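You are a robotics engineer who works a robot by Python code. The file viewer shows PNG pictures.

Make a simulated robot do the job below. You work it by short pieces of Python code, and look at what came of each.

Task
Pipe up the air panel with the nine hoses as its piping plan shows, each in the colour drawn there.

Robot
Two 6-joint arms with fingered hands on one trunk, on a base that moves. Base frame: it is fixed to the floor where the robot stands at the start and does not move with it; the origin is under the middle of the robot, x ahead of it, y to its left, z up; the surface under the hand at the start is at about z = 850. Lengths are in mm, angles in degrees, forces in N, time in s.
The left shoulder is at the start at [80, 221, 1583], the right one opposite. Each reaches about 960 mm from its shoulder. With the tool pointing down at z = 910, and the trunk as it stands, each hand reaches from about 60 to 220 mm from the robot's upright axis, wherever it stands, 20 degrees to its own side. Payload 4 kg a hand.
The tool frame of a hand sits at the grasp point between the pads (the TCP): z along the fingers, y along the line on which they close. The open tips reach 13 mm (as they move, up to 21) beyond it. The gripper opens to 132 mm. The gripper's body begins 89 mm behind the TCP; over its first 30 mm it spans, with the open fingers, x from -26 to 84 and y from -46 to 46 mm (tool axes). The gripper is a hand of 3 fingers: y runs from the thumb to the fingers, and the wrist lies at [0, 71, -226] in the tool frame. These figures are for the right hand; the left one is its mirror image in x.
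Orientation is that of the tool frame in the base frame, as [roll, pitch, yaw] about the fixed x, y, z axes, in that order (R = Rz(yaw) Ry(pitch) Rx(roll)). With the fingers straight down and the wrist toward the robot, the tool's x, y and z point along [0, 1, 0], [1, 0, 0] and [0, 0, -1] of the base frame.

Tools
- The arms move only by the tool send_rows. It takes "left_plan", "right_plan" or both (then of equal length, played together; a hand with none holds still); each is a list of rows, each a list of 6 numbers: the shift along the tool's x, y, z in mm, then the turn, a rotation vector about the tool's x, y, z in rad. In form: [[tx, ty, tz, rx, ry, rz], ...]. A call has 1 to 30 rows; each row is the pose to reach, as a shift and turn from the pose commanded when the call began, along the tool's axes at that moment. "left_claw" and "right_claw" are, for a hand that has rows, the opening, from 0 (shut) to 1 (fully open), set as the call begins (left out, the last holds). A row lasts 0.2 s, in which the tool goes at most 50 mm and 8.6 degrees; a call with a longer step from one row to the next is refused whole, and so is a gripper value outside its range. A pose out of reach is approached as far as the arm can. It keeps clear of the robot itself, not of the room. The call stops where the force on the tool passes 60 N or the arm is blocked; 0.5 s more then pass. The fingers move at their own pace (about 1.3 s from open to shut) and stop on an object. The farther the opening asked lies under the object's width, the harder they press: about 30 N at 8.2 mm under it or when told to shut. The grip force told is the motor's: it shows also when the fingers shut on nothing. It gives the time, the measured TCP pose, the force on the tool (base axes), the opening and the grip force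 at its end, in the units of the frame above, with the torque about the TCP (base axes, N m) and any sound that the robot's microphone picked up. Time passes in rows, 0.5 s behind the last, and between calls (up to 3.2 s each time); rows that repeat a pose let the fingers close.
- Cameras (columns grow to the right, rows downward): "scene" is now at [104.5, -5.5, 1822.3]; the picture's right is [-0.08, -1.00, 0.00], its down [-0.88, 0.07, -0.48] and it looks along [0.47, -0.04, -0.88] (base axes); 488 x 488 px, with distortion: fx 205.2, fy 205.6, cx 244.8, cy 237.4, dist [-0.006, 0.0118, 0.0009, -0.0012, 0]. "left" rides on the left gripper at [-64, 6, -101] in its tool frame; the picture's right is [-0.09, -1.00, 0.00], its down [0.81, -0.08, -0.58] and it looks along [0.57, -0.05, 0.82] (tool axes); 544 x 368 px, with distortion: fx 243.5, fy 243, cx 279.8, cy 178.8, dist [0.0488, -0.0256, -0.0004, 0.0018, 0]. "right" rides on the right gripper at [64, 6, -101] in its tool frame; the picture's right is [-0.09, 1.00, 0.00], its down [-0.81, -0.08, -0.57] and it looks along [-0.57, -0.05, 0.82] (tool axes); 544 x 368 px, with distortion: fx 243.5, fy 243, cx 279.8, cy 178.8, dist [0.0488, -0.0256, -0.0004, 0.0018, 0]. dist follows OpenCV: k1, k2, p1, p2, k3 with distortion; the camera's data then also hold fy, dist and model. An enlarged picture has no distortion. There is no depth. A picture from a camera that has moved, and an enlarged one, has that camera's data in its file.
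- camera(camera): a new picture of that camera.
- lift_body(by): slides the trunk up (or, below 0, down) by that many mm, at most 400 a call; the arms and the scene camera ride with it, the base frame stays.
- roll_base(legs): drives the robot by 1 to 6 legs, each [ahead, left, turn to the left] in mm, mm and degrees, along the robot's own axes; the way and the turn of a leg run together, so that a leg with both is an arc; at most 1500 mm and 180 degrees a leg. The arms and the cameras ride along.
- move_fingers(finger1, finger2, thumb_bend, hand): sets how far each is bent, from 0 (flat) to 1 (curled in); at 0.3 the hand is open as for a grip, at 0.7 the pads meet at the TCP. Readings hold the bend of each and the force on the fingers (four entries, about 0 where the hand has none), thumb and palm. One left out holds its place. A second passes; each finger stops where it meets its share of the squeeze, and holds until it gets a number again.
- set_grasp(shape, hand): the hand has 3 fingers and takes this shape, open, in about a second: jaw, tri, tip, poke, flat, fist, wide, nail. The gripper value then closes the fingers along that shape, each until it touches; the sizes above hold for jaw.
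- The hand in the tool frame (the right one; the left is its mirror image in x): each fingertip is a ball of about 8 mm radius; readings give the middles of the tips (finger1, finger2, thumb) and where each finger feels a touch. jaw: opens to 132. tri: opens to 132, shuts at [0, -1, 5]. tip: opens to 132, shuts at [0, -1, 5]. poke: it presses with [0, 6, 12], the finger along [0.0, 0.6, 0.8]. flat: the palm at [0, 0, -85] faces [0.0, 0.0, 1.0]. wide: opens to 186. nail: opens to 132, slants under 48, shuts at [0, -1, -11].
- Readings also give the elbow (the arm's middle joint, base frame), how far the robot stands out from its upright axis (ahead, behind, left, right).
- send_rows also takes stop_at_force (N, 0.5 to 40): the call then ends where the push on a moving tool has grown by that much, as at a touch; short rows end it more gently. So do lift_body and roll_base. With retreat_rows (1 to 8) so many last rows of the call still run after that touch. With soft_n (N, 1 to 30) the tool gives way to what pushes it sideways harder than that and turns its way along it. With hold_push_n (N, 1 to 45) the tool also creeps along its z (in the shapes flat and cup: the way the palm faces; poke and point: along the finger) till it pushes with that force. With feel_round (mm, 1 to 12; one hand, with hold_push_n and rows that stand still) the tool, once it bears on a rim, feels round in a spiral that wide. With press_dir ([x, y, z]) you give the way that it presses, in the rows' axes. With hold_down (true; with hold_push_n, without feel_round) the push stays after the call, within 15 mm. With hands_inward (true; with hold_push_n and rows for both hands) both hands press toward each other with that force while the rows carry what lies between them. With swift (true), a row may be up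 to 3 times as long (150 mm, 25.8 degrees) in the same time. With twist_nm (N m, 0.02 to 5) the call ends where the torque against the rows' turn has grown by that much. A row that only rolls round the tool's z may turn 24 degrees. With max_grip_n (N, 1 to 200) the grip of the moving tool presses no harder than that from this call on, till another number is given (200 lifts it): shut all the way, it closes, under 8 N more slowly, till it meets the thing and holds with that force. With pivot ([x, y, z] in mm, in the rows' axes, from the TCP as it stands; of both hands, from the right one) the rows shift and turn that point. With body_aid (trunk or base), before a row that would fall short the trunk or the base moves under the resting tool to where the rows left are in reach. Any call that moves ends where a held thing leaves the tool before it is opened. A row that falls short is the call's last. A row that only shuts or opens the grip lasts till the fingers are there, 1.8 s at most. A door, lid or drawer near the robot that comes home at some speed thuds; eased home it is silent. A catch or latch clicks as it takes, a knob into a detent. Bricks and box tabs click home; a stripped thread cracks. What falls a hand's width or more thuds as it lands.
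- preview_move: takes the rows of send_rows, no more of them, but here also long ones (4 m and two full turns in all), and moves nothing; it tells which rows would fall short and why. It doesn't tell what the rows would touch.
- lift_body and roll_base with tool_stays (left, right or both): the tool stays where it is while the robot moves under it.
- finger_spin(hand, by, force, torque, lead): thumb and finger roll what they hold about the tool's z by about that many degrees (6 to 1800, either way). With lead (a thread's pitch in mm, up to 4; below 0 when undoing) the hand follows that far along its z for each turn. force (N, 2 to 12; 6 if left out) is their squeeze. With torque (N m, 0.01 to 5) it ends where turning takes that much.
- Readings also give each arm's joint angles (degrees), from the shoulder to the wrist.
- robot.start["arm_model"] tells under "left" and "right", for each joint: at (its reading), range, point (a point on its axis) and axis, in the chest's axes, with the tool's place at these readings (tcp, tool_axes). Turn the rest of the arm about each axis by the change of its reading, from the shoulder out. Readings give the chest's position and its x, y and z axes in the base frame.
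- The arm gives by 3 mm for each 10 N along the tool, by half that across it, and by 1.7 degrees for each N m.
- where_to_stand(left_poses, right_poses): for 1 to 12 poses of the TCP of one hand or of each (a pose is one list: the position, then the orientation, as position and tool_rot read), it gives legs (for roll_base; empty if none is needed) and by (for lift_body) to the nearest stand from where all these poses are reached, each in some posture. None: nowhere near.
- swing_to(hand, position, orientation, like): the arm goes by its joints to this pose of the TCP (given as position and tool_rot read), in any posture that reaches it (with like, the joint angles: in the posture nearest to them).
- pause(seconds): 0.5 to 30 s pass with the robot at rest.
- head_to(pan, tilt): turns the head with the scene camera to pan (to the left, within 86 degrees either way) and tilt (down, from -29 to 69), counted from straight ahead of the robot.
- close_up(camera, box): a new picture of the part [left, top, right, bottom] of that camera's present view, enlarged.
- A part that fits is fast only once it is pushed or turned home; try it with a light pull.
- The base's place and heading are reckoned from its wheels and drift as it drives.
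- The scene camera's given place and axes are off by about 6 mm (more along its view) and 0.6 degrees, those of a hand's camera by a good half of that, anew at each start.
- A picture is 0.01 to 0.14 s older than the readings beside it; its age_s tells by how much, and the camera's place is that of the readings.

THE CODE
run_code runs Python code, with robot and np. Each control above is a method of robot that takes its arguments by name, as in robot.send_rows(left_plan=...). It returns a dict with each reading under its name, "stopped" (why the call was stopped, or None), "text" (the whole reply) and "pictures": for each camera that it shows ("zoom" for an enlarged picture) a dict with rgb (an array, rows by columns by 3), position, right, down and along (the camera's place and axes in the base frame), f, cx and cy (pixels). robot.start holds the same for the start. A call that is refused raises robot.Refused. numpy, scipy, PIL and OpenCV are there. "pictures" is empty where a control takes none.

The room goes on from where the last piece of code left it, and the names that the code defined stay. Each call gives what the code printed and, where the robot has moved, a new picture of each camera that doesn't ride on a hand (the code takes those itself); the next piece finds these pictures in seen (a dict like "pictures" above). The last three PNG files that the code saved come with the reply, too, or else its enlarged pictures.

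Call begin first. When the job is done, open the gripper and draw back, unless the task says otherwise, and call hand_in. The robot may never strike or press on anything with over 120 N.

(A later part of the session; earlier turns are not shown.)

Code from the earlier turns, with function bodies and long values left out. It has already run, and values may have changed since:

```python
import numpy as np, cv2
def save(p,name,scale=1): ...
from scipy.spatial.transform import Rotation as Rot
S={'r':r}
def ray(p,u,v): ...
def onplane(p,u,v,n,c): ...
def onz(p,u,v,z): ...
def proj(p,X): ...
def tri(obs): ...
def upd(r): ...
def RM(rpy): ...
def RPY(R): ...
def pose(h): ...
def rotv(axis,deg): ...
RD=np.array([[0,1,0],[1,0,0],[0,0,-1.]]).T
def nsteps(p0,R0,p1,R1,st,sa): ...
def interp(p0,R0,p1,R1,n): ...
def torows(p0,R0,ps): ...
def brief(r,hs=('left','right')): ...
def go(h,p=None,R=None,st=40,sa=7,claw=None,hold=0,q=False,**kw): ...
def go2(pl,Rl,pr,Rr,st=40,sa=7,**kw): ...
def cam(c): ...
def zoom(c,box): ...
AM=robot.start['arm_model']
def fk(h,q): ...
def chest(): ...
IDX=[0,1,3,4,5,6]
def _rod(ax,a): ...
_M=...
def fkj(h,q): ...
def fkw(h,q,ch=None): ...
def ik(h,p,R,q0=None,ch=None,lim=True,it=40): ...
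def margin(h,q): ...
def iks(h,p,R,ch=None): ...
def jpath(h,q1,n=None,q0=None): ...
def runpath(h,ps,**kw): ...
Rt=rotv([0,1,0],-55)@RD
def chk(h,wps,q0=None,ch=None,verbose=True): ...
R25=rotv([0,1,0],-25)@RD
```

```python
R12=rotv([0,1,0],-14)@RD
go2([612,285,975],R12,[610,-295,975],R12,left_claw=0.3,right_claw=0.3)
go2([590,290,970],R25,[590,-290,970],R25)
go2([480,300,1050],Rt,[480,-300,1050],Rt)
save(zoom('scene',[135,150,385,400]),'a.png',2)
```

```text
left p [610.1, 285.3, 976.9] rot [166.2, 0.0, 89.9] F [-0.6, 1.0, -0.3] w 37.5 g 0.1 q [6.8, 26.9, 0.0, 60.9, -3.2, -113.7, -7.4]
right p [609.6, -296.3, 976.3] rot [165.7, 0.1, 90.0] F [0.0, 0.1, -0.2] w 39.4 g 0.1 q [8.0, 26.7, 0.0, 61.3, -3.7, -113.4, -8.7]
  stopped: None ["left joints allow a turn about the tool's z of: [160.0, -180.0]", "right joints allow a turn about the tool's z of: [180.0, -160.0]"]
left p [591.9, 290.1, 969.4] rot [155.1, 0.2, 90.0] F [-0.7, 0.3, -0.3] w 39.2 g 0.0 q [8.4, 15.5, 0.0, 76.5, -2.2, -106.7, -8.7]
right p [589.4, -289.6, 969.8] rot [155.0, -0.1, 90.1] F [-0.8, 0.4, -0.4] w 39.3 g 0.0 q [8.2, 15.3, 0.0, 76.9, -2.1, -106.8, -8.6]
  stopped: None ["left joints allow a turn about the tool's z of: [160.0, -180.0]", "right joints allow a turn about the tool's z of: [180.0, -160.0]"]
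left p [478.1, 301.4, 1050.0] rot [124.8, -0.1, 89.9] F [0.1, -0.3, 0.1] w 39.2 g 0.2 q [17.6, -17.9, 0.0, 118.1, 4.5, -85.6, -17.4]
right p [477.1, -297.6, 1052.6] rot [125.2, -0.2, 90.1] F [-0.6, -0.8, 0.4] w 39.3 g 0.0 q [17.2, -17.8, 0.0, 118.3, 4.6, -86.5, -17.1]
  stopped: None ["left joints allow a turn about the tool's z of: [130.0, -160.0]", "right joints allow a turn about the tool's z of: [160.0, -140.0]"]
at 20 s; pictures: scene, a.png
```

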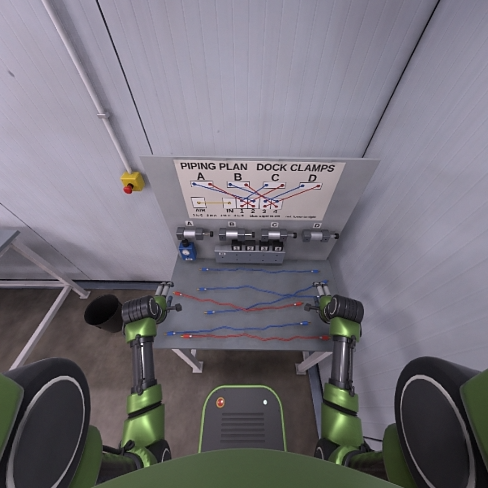

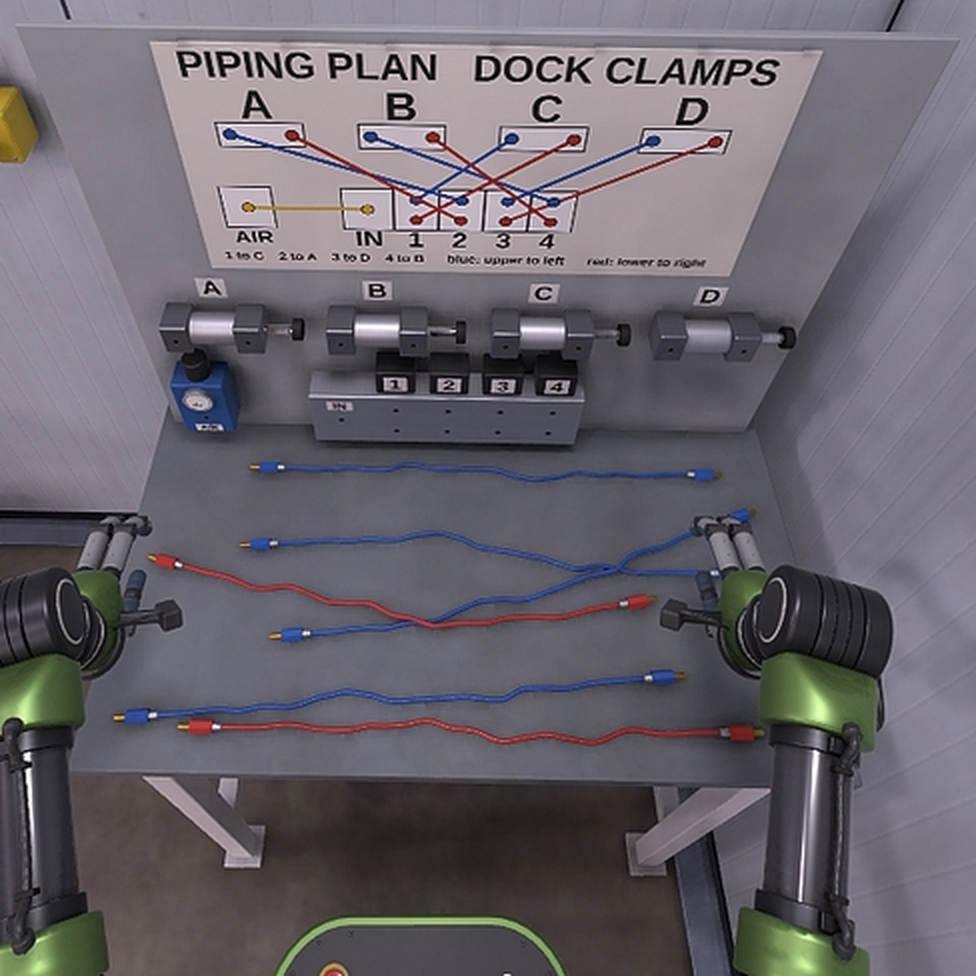

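```python
print(S['r']['stands out'],S['r']['left_elbow'],S['r']['right_elbow'])
P0=cam('scene'); Z0=zoom('scene',[160,200,350,290]); Z0b=zoom('scene',[150,200,360,410])
r=upd(robot.roll_base(legs=[[0,0,90]])); print(r['stopped'],r['robot x, y, heading'],r['stands out'])
upd(robot.head_to(pan=0,tilt=35)); save(cam('scene'),'a.png',2)
upd(robot.head_to(pan=45,tilt=30)); save(cam('scene'),'b.png',2)
upd(robot.head_to(pan=86,tilt=25)); save(cam('scene'),'c.png',2)
```

```text
[508.0, 290.0, 349.0, 348.0] [4.4, 197.7, 1215.5] [5.3, -198.1, 1216.2]
None [-2.1, -0.2, 89.7] [508.0, 290.0, 350.0, 348.0]
at 28 s; pictures: scene, a.png, b.png, c.png
```

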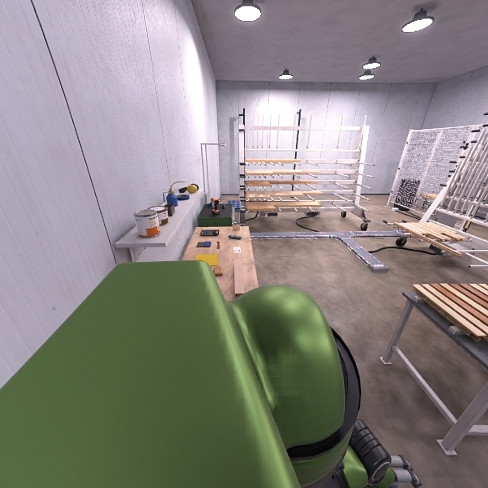

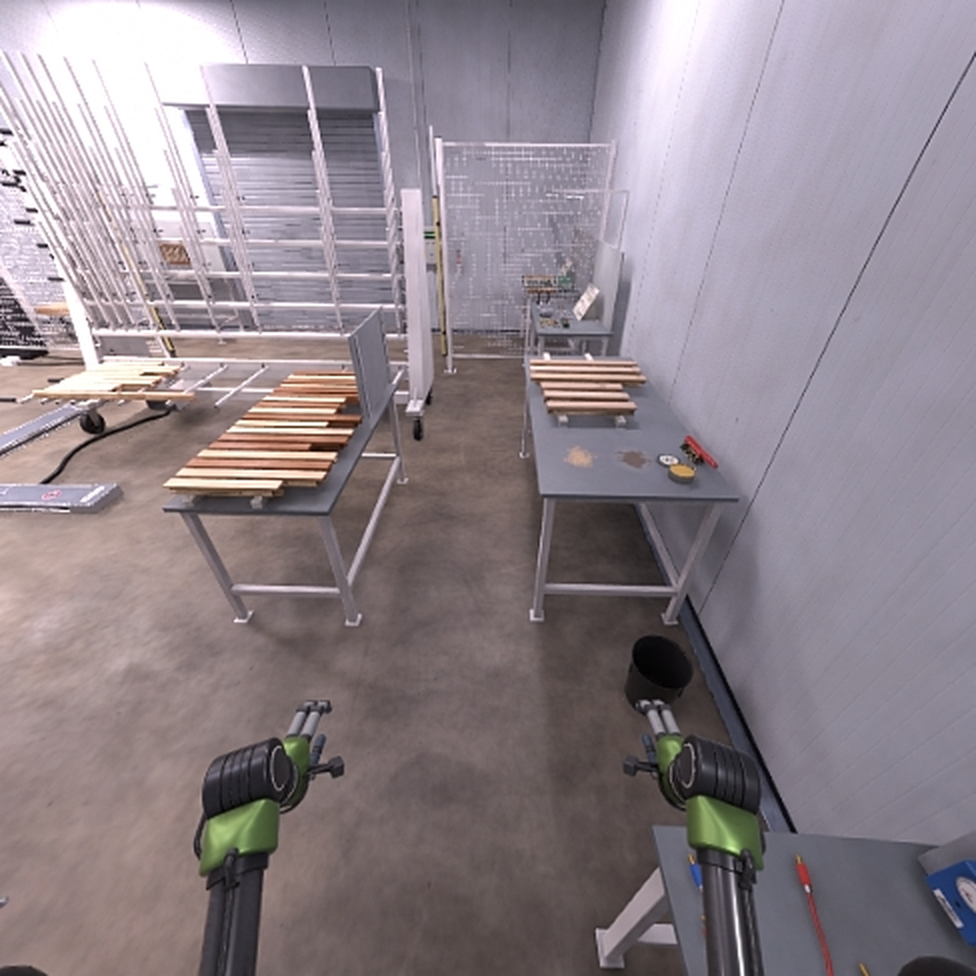

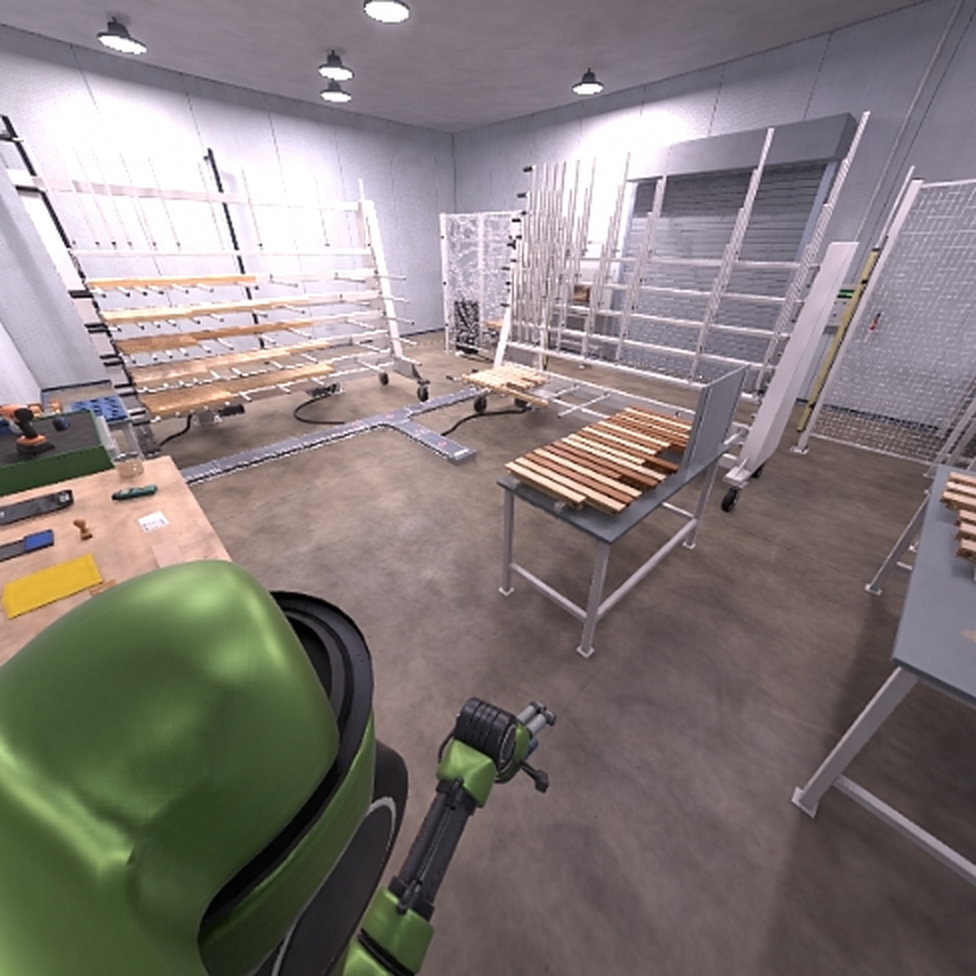

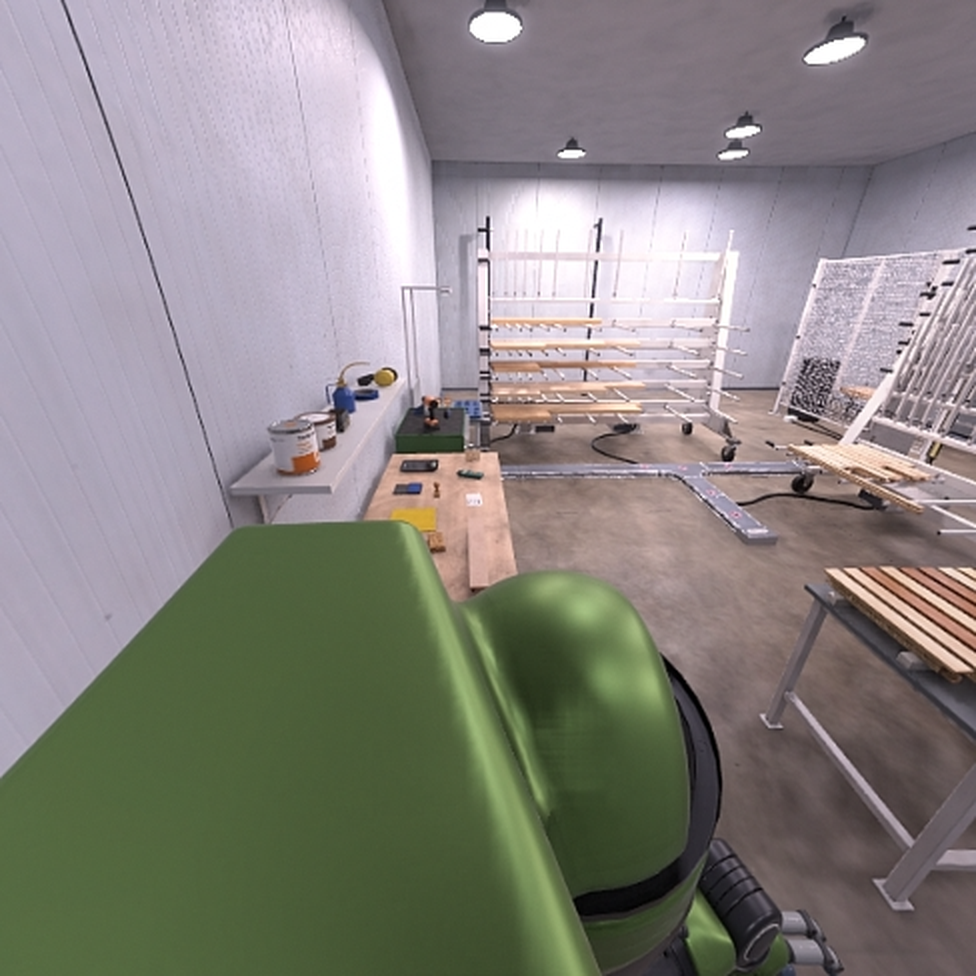

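```python
r=upd(robot.roll_base(legs=[[650,100,0],[0,0,90]])); print(r['stopped'],r['robot x, y, heading'],r['stands out'])
upd(robot.head_to(pan=35,tilt=40)); save(cam('scene'),'a.png',2)
r=upd(robot.roll_base(legs=[[0,0,90]])); print(r['stopped'],r['robot x, y, heading'],r['stands out'])
upd(robot.head_to(pan=0,tilt=40)); save(cam('scene'),'b.png',2)
upd(robot.head_to(pan=40,tilt=40)); save(cam('scene'),'c.png',2)
```

```text
None [-89.8, 632.9, 179.4] [508.0, 290.0, 350.0, 348.0]
None [-92.1, 629.3, -92.2] [508.0, 290.0, 350.0, 347.0]
at 44 s; pictures: scene, a.png, b.png, c.png
```

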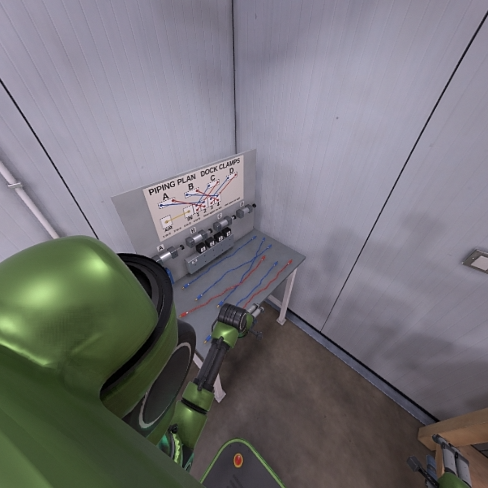

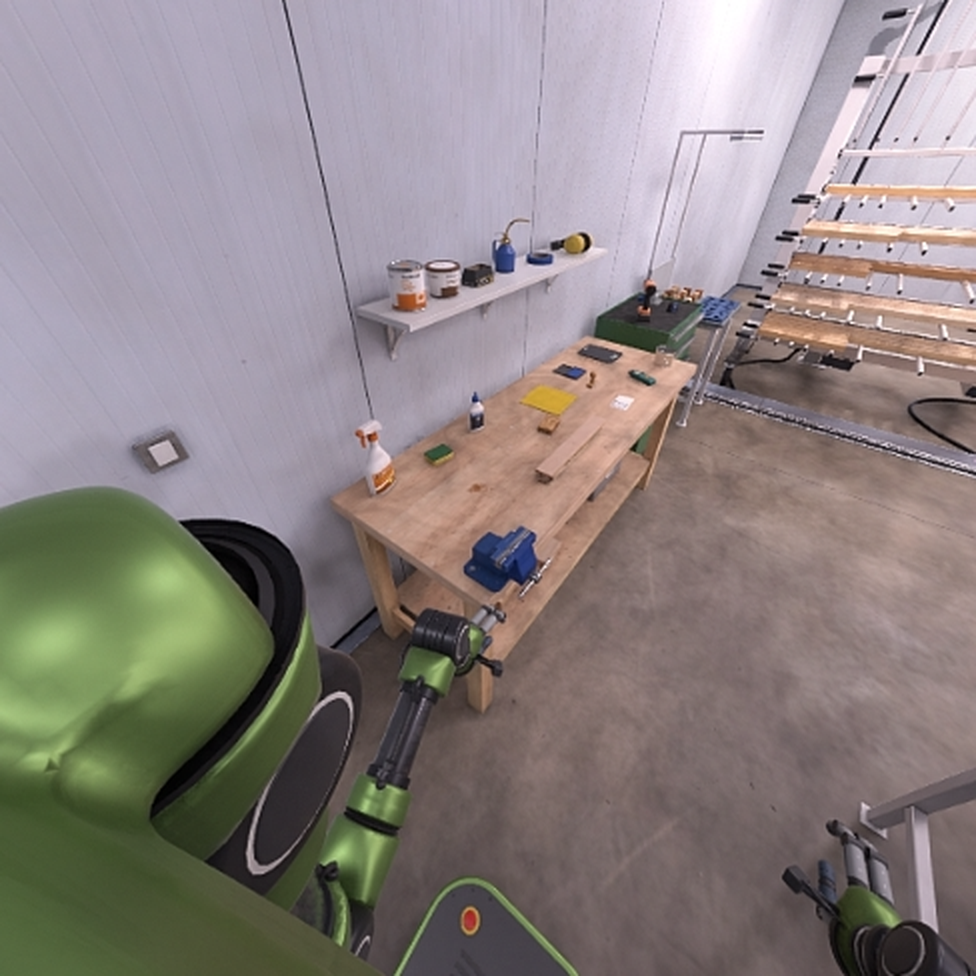

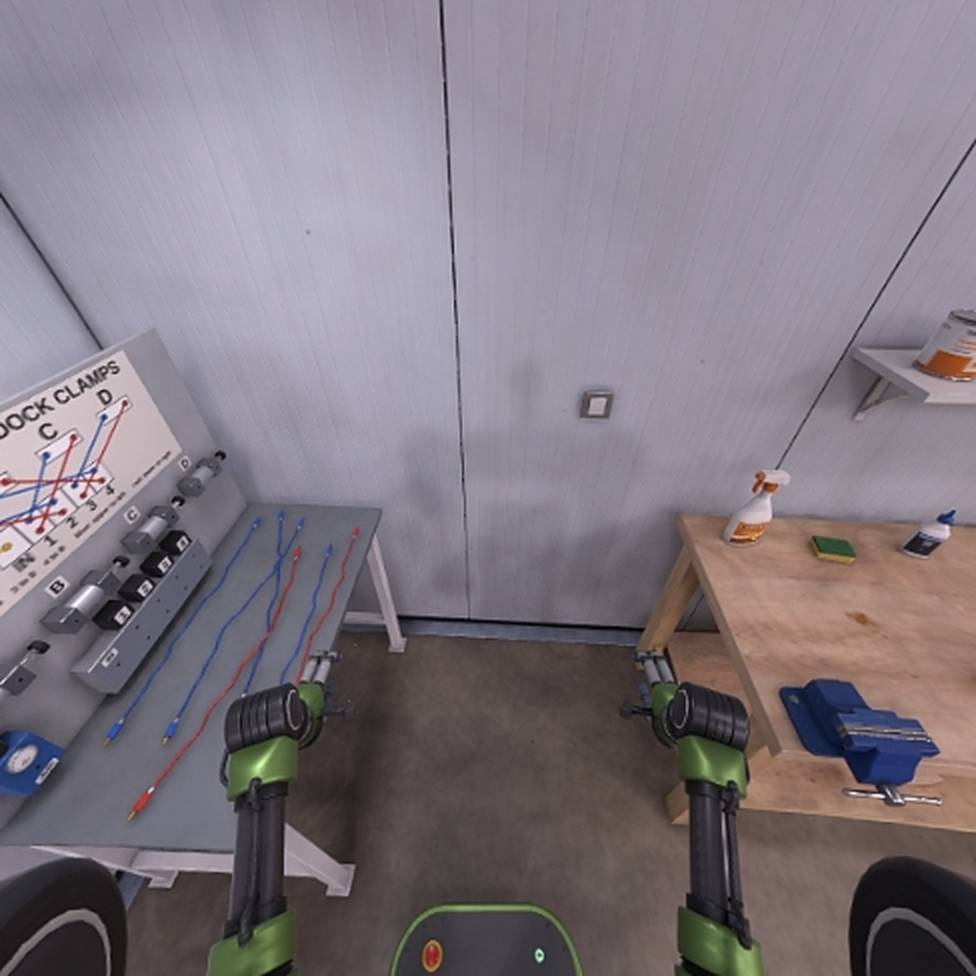

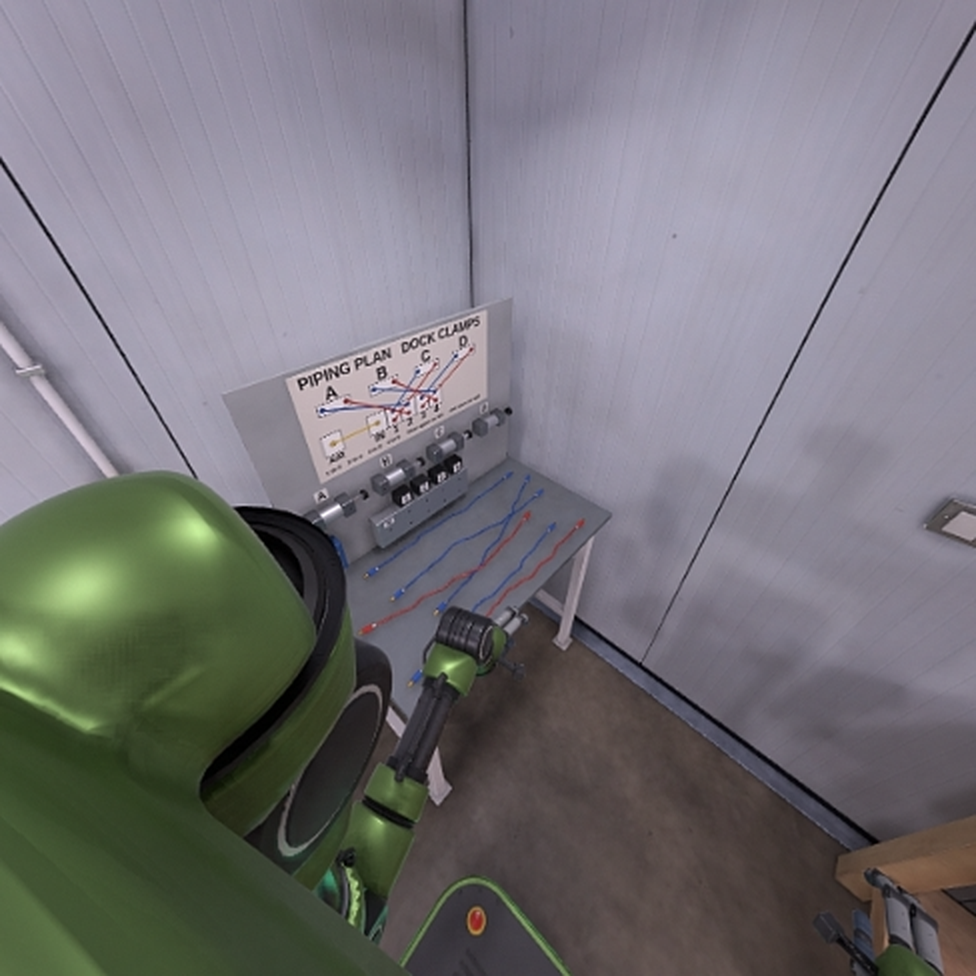

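```python
r=upd(robot.roll_base(legs=[[0,0,92]])); print(r['stopped'],r['robot x, y, heading'],r['stands out'])
upd(robot.head_to(pan=0,tilt=45)); p=cam('scene'); save(p,'a.png',2); PA=p
save(cam('right'),'b.png',2); save(cam('left'),'c.png',2)
```

```text
None [-89.2, 630.4, -1.6] [508.0, 290.0, 349.0, 348.0]
at 50 s; pictures: scene, a.png, b.png, c.png
```

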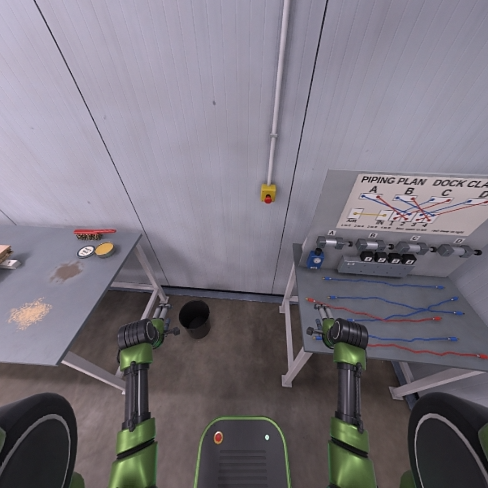

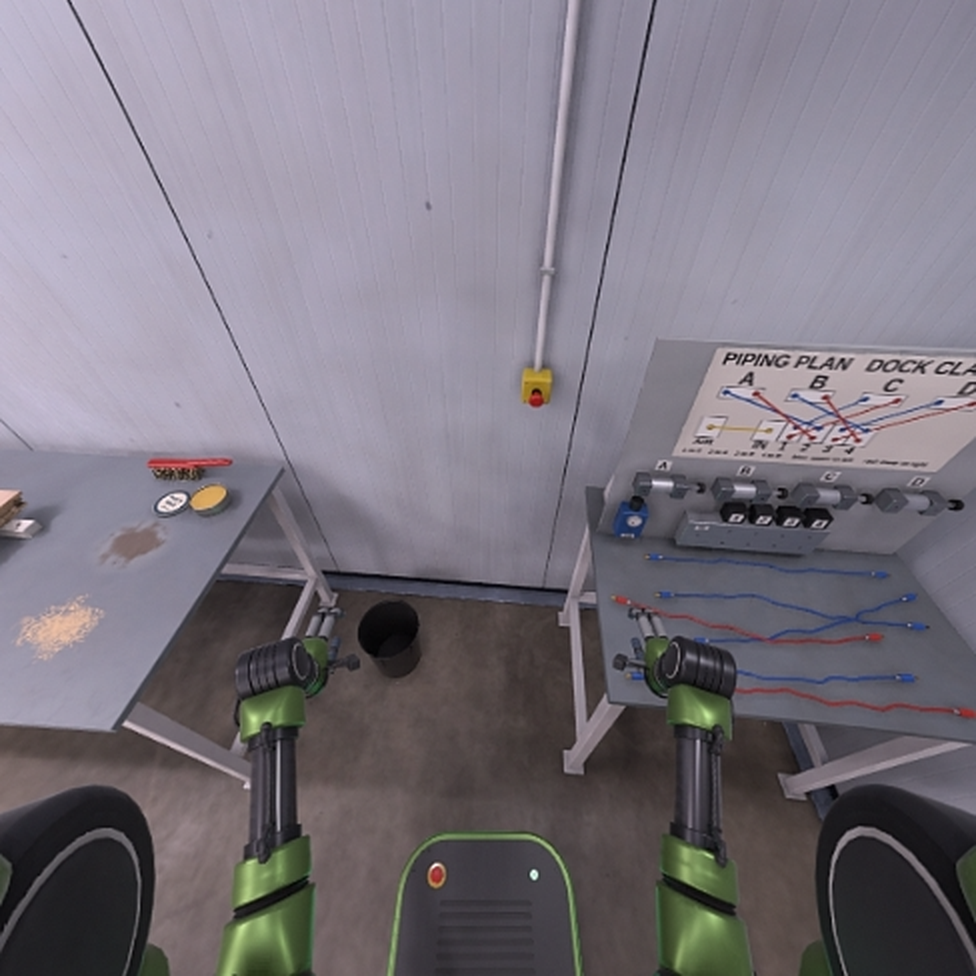

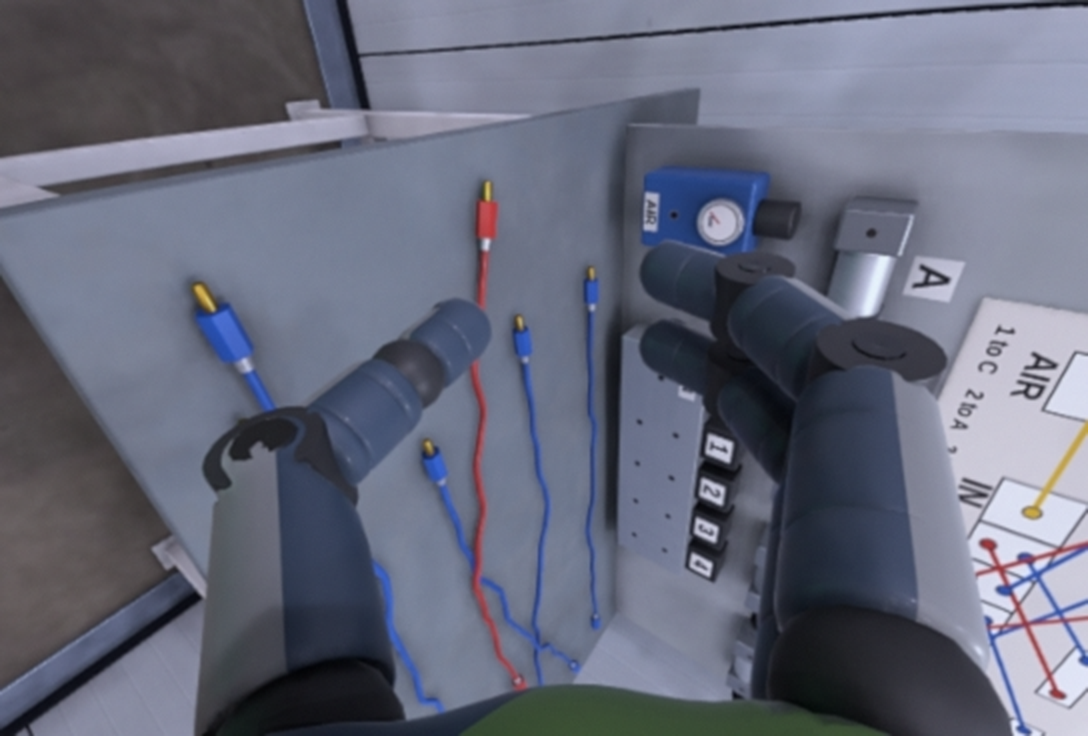

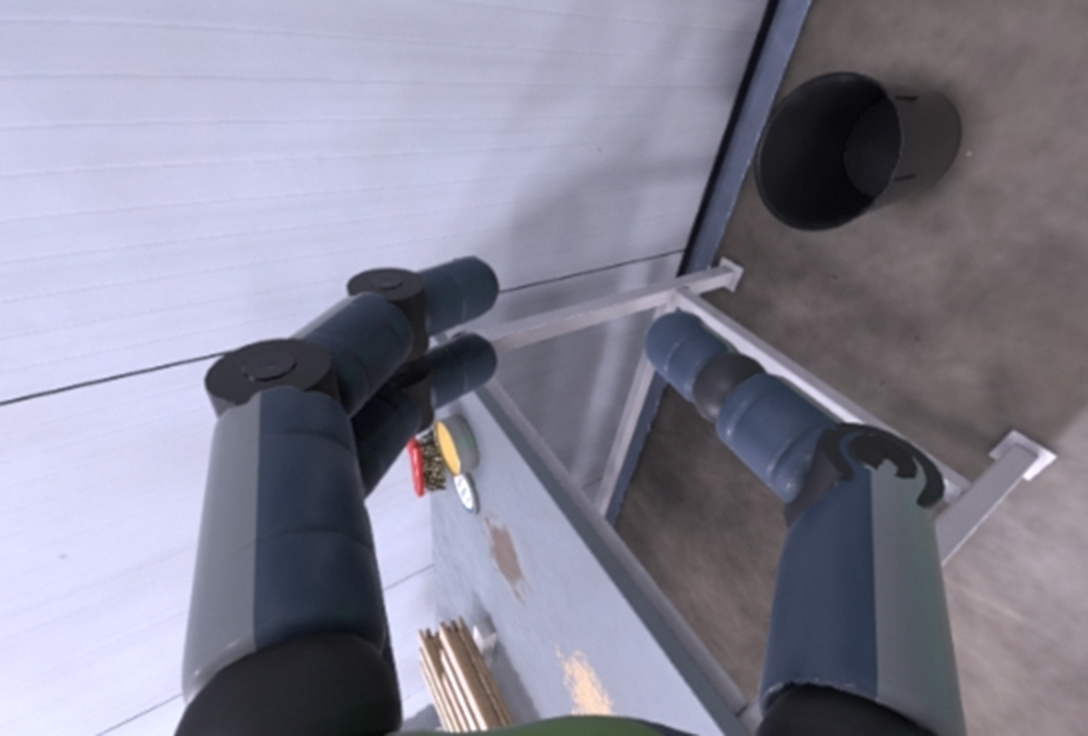

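```python
p=PA
for n,(u,v) in dict(bin=(395,660),wall=(480,598),wall2=(330,588),legf=(573,768),legb=(568,618),l2=(245,780),l3=(328,600)).items(): print(n,onz(p,u/2,v/2,0).round())
for n,(u,v) in dict(tbl=(586,487),tfl=(608,700),t2=(283,464),t2f=(112,727)).items(): print(n,onz(p,u/2,v/2,850).round())
print(onplane(p,537/2,390/2,[1,0,0],950))
print(pose('right'))
```

```text
bin [ 738. 1022.    0.]
wall [1023.  646.   -0.]
wall2 [1098. 1393.    0.]
legf [329. 308.   0.]
legb [909. 232.   0.]
l2 [ 332. 1507.    0.]
l3 [1033. 1387.    0.]
tbl [955. 280. 850.]
tfl [310. 356. 850.]
t2 [1096. 1325.  850.]
t2f [ 294. 1415.  850.]
[ 950.   475.9 1235.3]
(array([ 377.2,  318.4, 1051.3]), array([[ 0. ,  0.6,  0.8],
       [ 1. , -0. , -0. ],
       [ 0. ,  0.8, -0.6]]))
at 50 s; pictures: none, as the robot has not moved
```

```python
r=upd(robot.roll_base(legs=[[0,170,0],[290,0,0]])); print(r['stopped'],r['robot x, y, heading'],r['stands out'])
print(pose('right')[0])
Rl=rotv([0,0,1],-50)@rotv([0,1,0],-70)@RD
chk('right',[([830,420,1050],Rl)])
go('right',[830,420,1050],Rl)
save(cam('right'),'b.png',2); save(cam('left'),'c.png',2)
```

```text
None [202.1, 789.7, -2.1] [509.0, 290.0, 349.0, 348.0]
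[ 667.6  475.4 1050.9]
right [ 830.  420. 1050.] q [ -1.5   9.    0.   83.1 -23.4 -73.   52.5] margin 31 err 0.0 jump 8
right p [830.9, 419.5, 1051.0] rot [110.0, 0.1, 40.0] F [0.1, 0.1, -0.5] w 39.3 g 0.1 q [-1.6, 8.7, 0.0, 83.9, -23.4, -73.4, 52.4]
  stopped: None ["right joints allow a turn about the tool's z of: [80.0, -250.0]"]
at 57 s; pictures: scene, b.png, c.png
```

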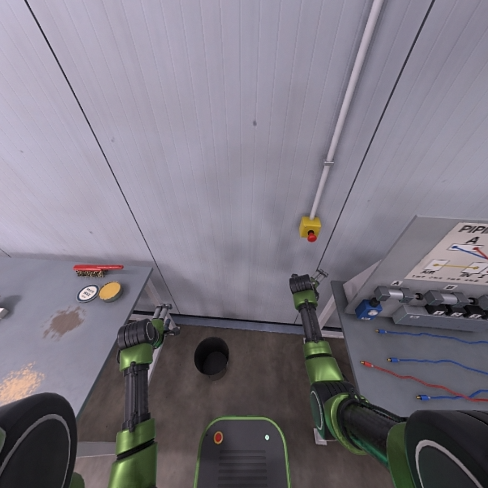

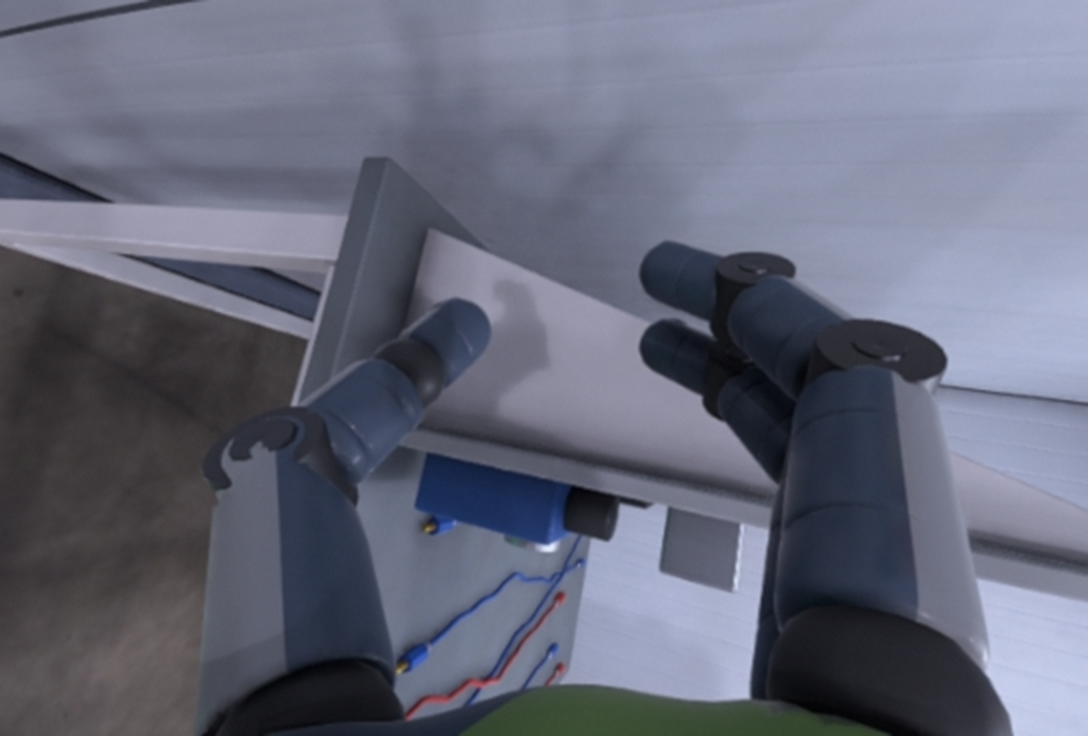

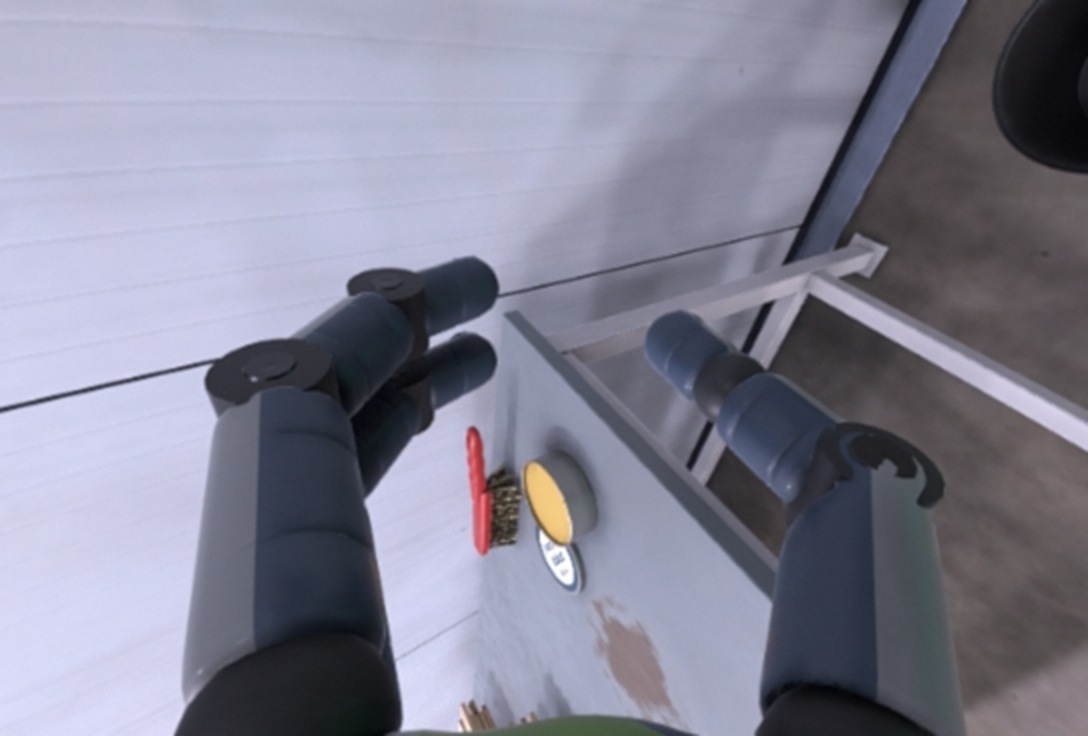

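```python
Rl=rotv([0,0,1],-68)@rotv([0,1,0],-70)@RD
chk('right',[([885,400,1050],Rl)])
go('right',[885,400,1050],Rl,stop_at_force=8)
save(cam('right'),'a.png',2)
Rl=rotv([0,0,1],-50)@rotv([0,1,0],-70)@RD
go('right',[700,480,1000],Rl)
r=upd(robot.lift_body(by=-290)); brief(r)
save(cam('right'),'b.png',2); save(zoom('scene',[180,300,290,410]),'c.png',1)
```

```text
right [ 885.  400. 1050.] q [ -2.6  28.    0.   55.4 -29.  -73.8  74.4] margin 40 err 0.0 jump 9
right p [885.4, 401.2, 1048.5] rot [109.8, 0.1, 22.5] F [-0.2, 0.4, 0.9] w 39.3 g 0.0 q [-2.9, 26.8, 0.0, 57.4, -29.0, -74.3, 74.0]
  stopped: None ["right joints allow a turn about the tool's z of: [80.0, -50.0]"]
right p [698.1, 483.7, 1001.8] rot [110.2, -0.6, 39.6] F [-0.3, 0.5, -0.9] w 39.3 g 0.1 q [-12.9, -9.9, 0.0, 95.9, -27.0, -72.0, 66.7]
  stopped: None ["right joints allow a turn about the tool's z of: [70.0, -260.0]"]
left p [687.9, 1075.2, 760.9] rot [124.8, -0.2, 87.9] F [-0.4, -0.2, 0.1] w 39.2 g 0.0 q [17.6, -17.9, 0.0, 117.9, 4.5, -85.4, -17.4]
right p [697.1, 483.3, 709.7] rot [110.1, -0.6, 39.6] F [-0.2, 0.3, 0.1] w 39.3 g 0.1 q [-13.0, -9.9, 0.0, 95.7, -27.1, -71.9, 66.9]
at 66 s; pictures: scene, a.png, b.png, c.png
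```

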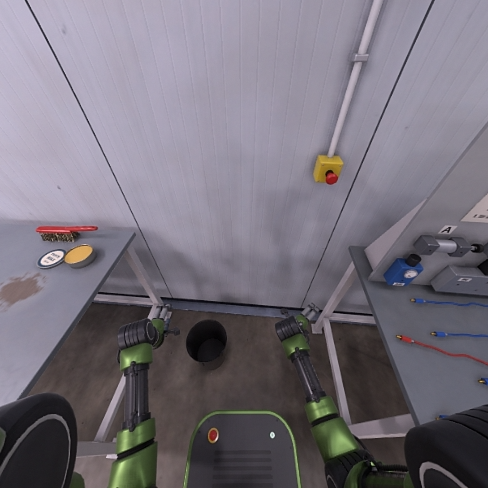

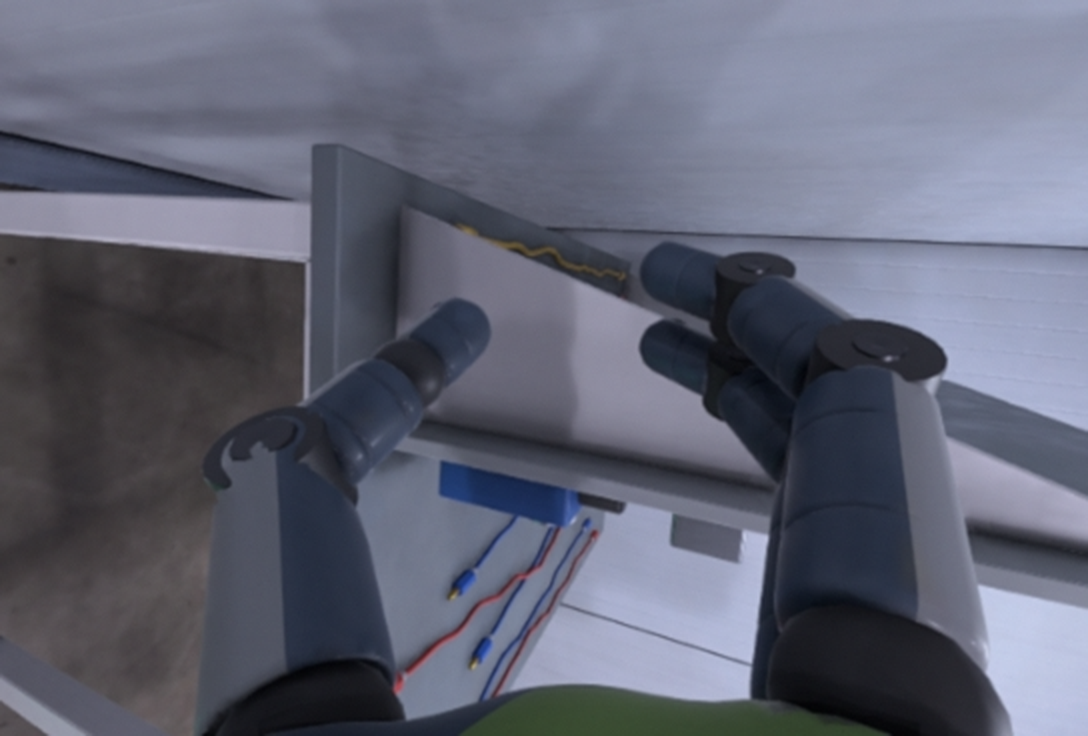

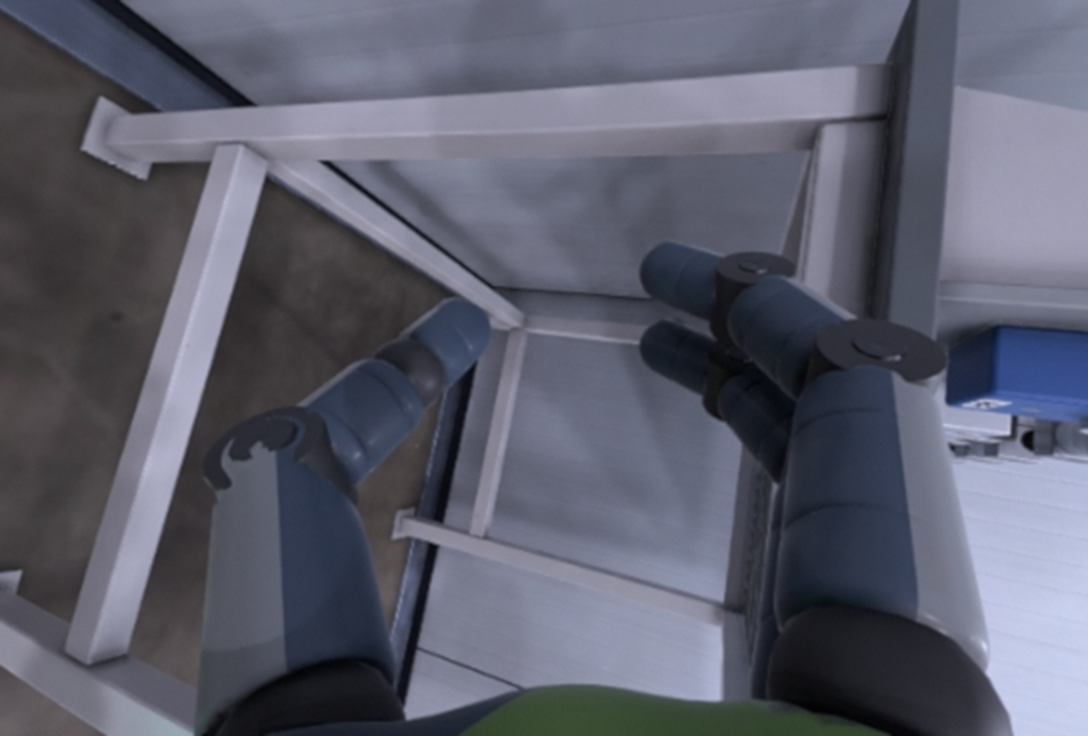

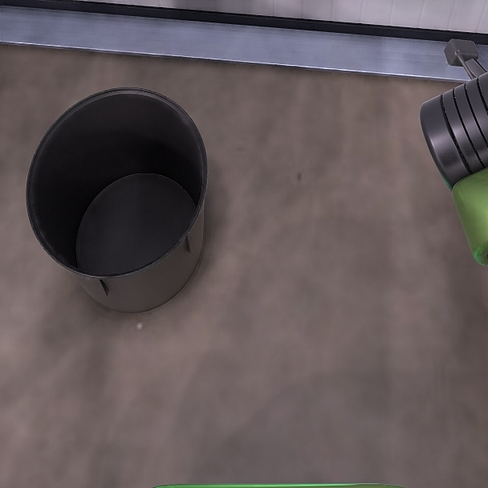

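```python
PB1=cam('scene'); ZB1=zoom('scene',[290,130,488,328]); HB1=cam('right')
r=upd(robot.lift_body(by=290)); brief(r)
PB2=cam('scene'); ZB2=zoom('scene',[280,190,440,350]); HB2=cam('right')
save(ZB1,'a.png',2); save(ZB2,'b.png',2); save(HB2,'c.png',2)
```

```text
left p [688.1, 1076.6, 1049.6] rot [124.8, -0.2, 87.9] F [-0.2, 0.8, 1.3] w 39.2 g 0.0 q [17.5, -17.8, 0.0, 118.3, 4.4, -85.9, -17.3]
right p [698.9, 483.6, 999.9] rot [110.2, -0.6, 39.4] F [0.6, 0.4, -0.3] w 39.3 g 0.1 q [-12.9, -9.9, 0.0, 96.3, -27.0, -72.4, 66.6]
at 70 s; pictures: scene, a.png, b.png, c.png
```

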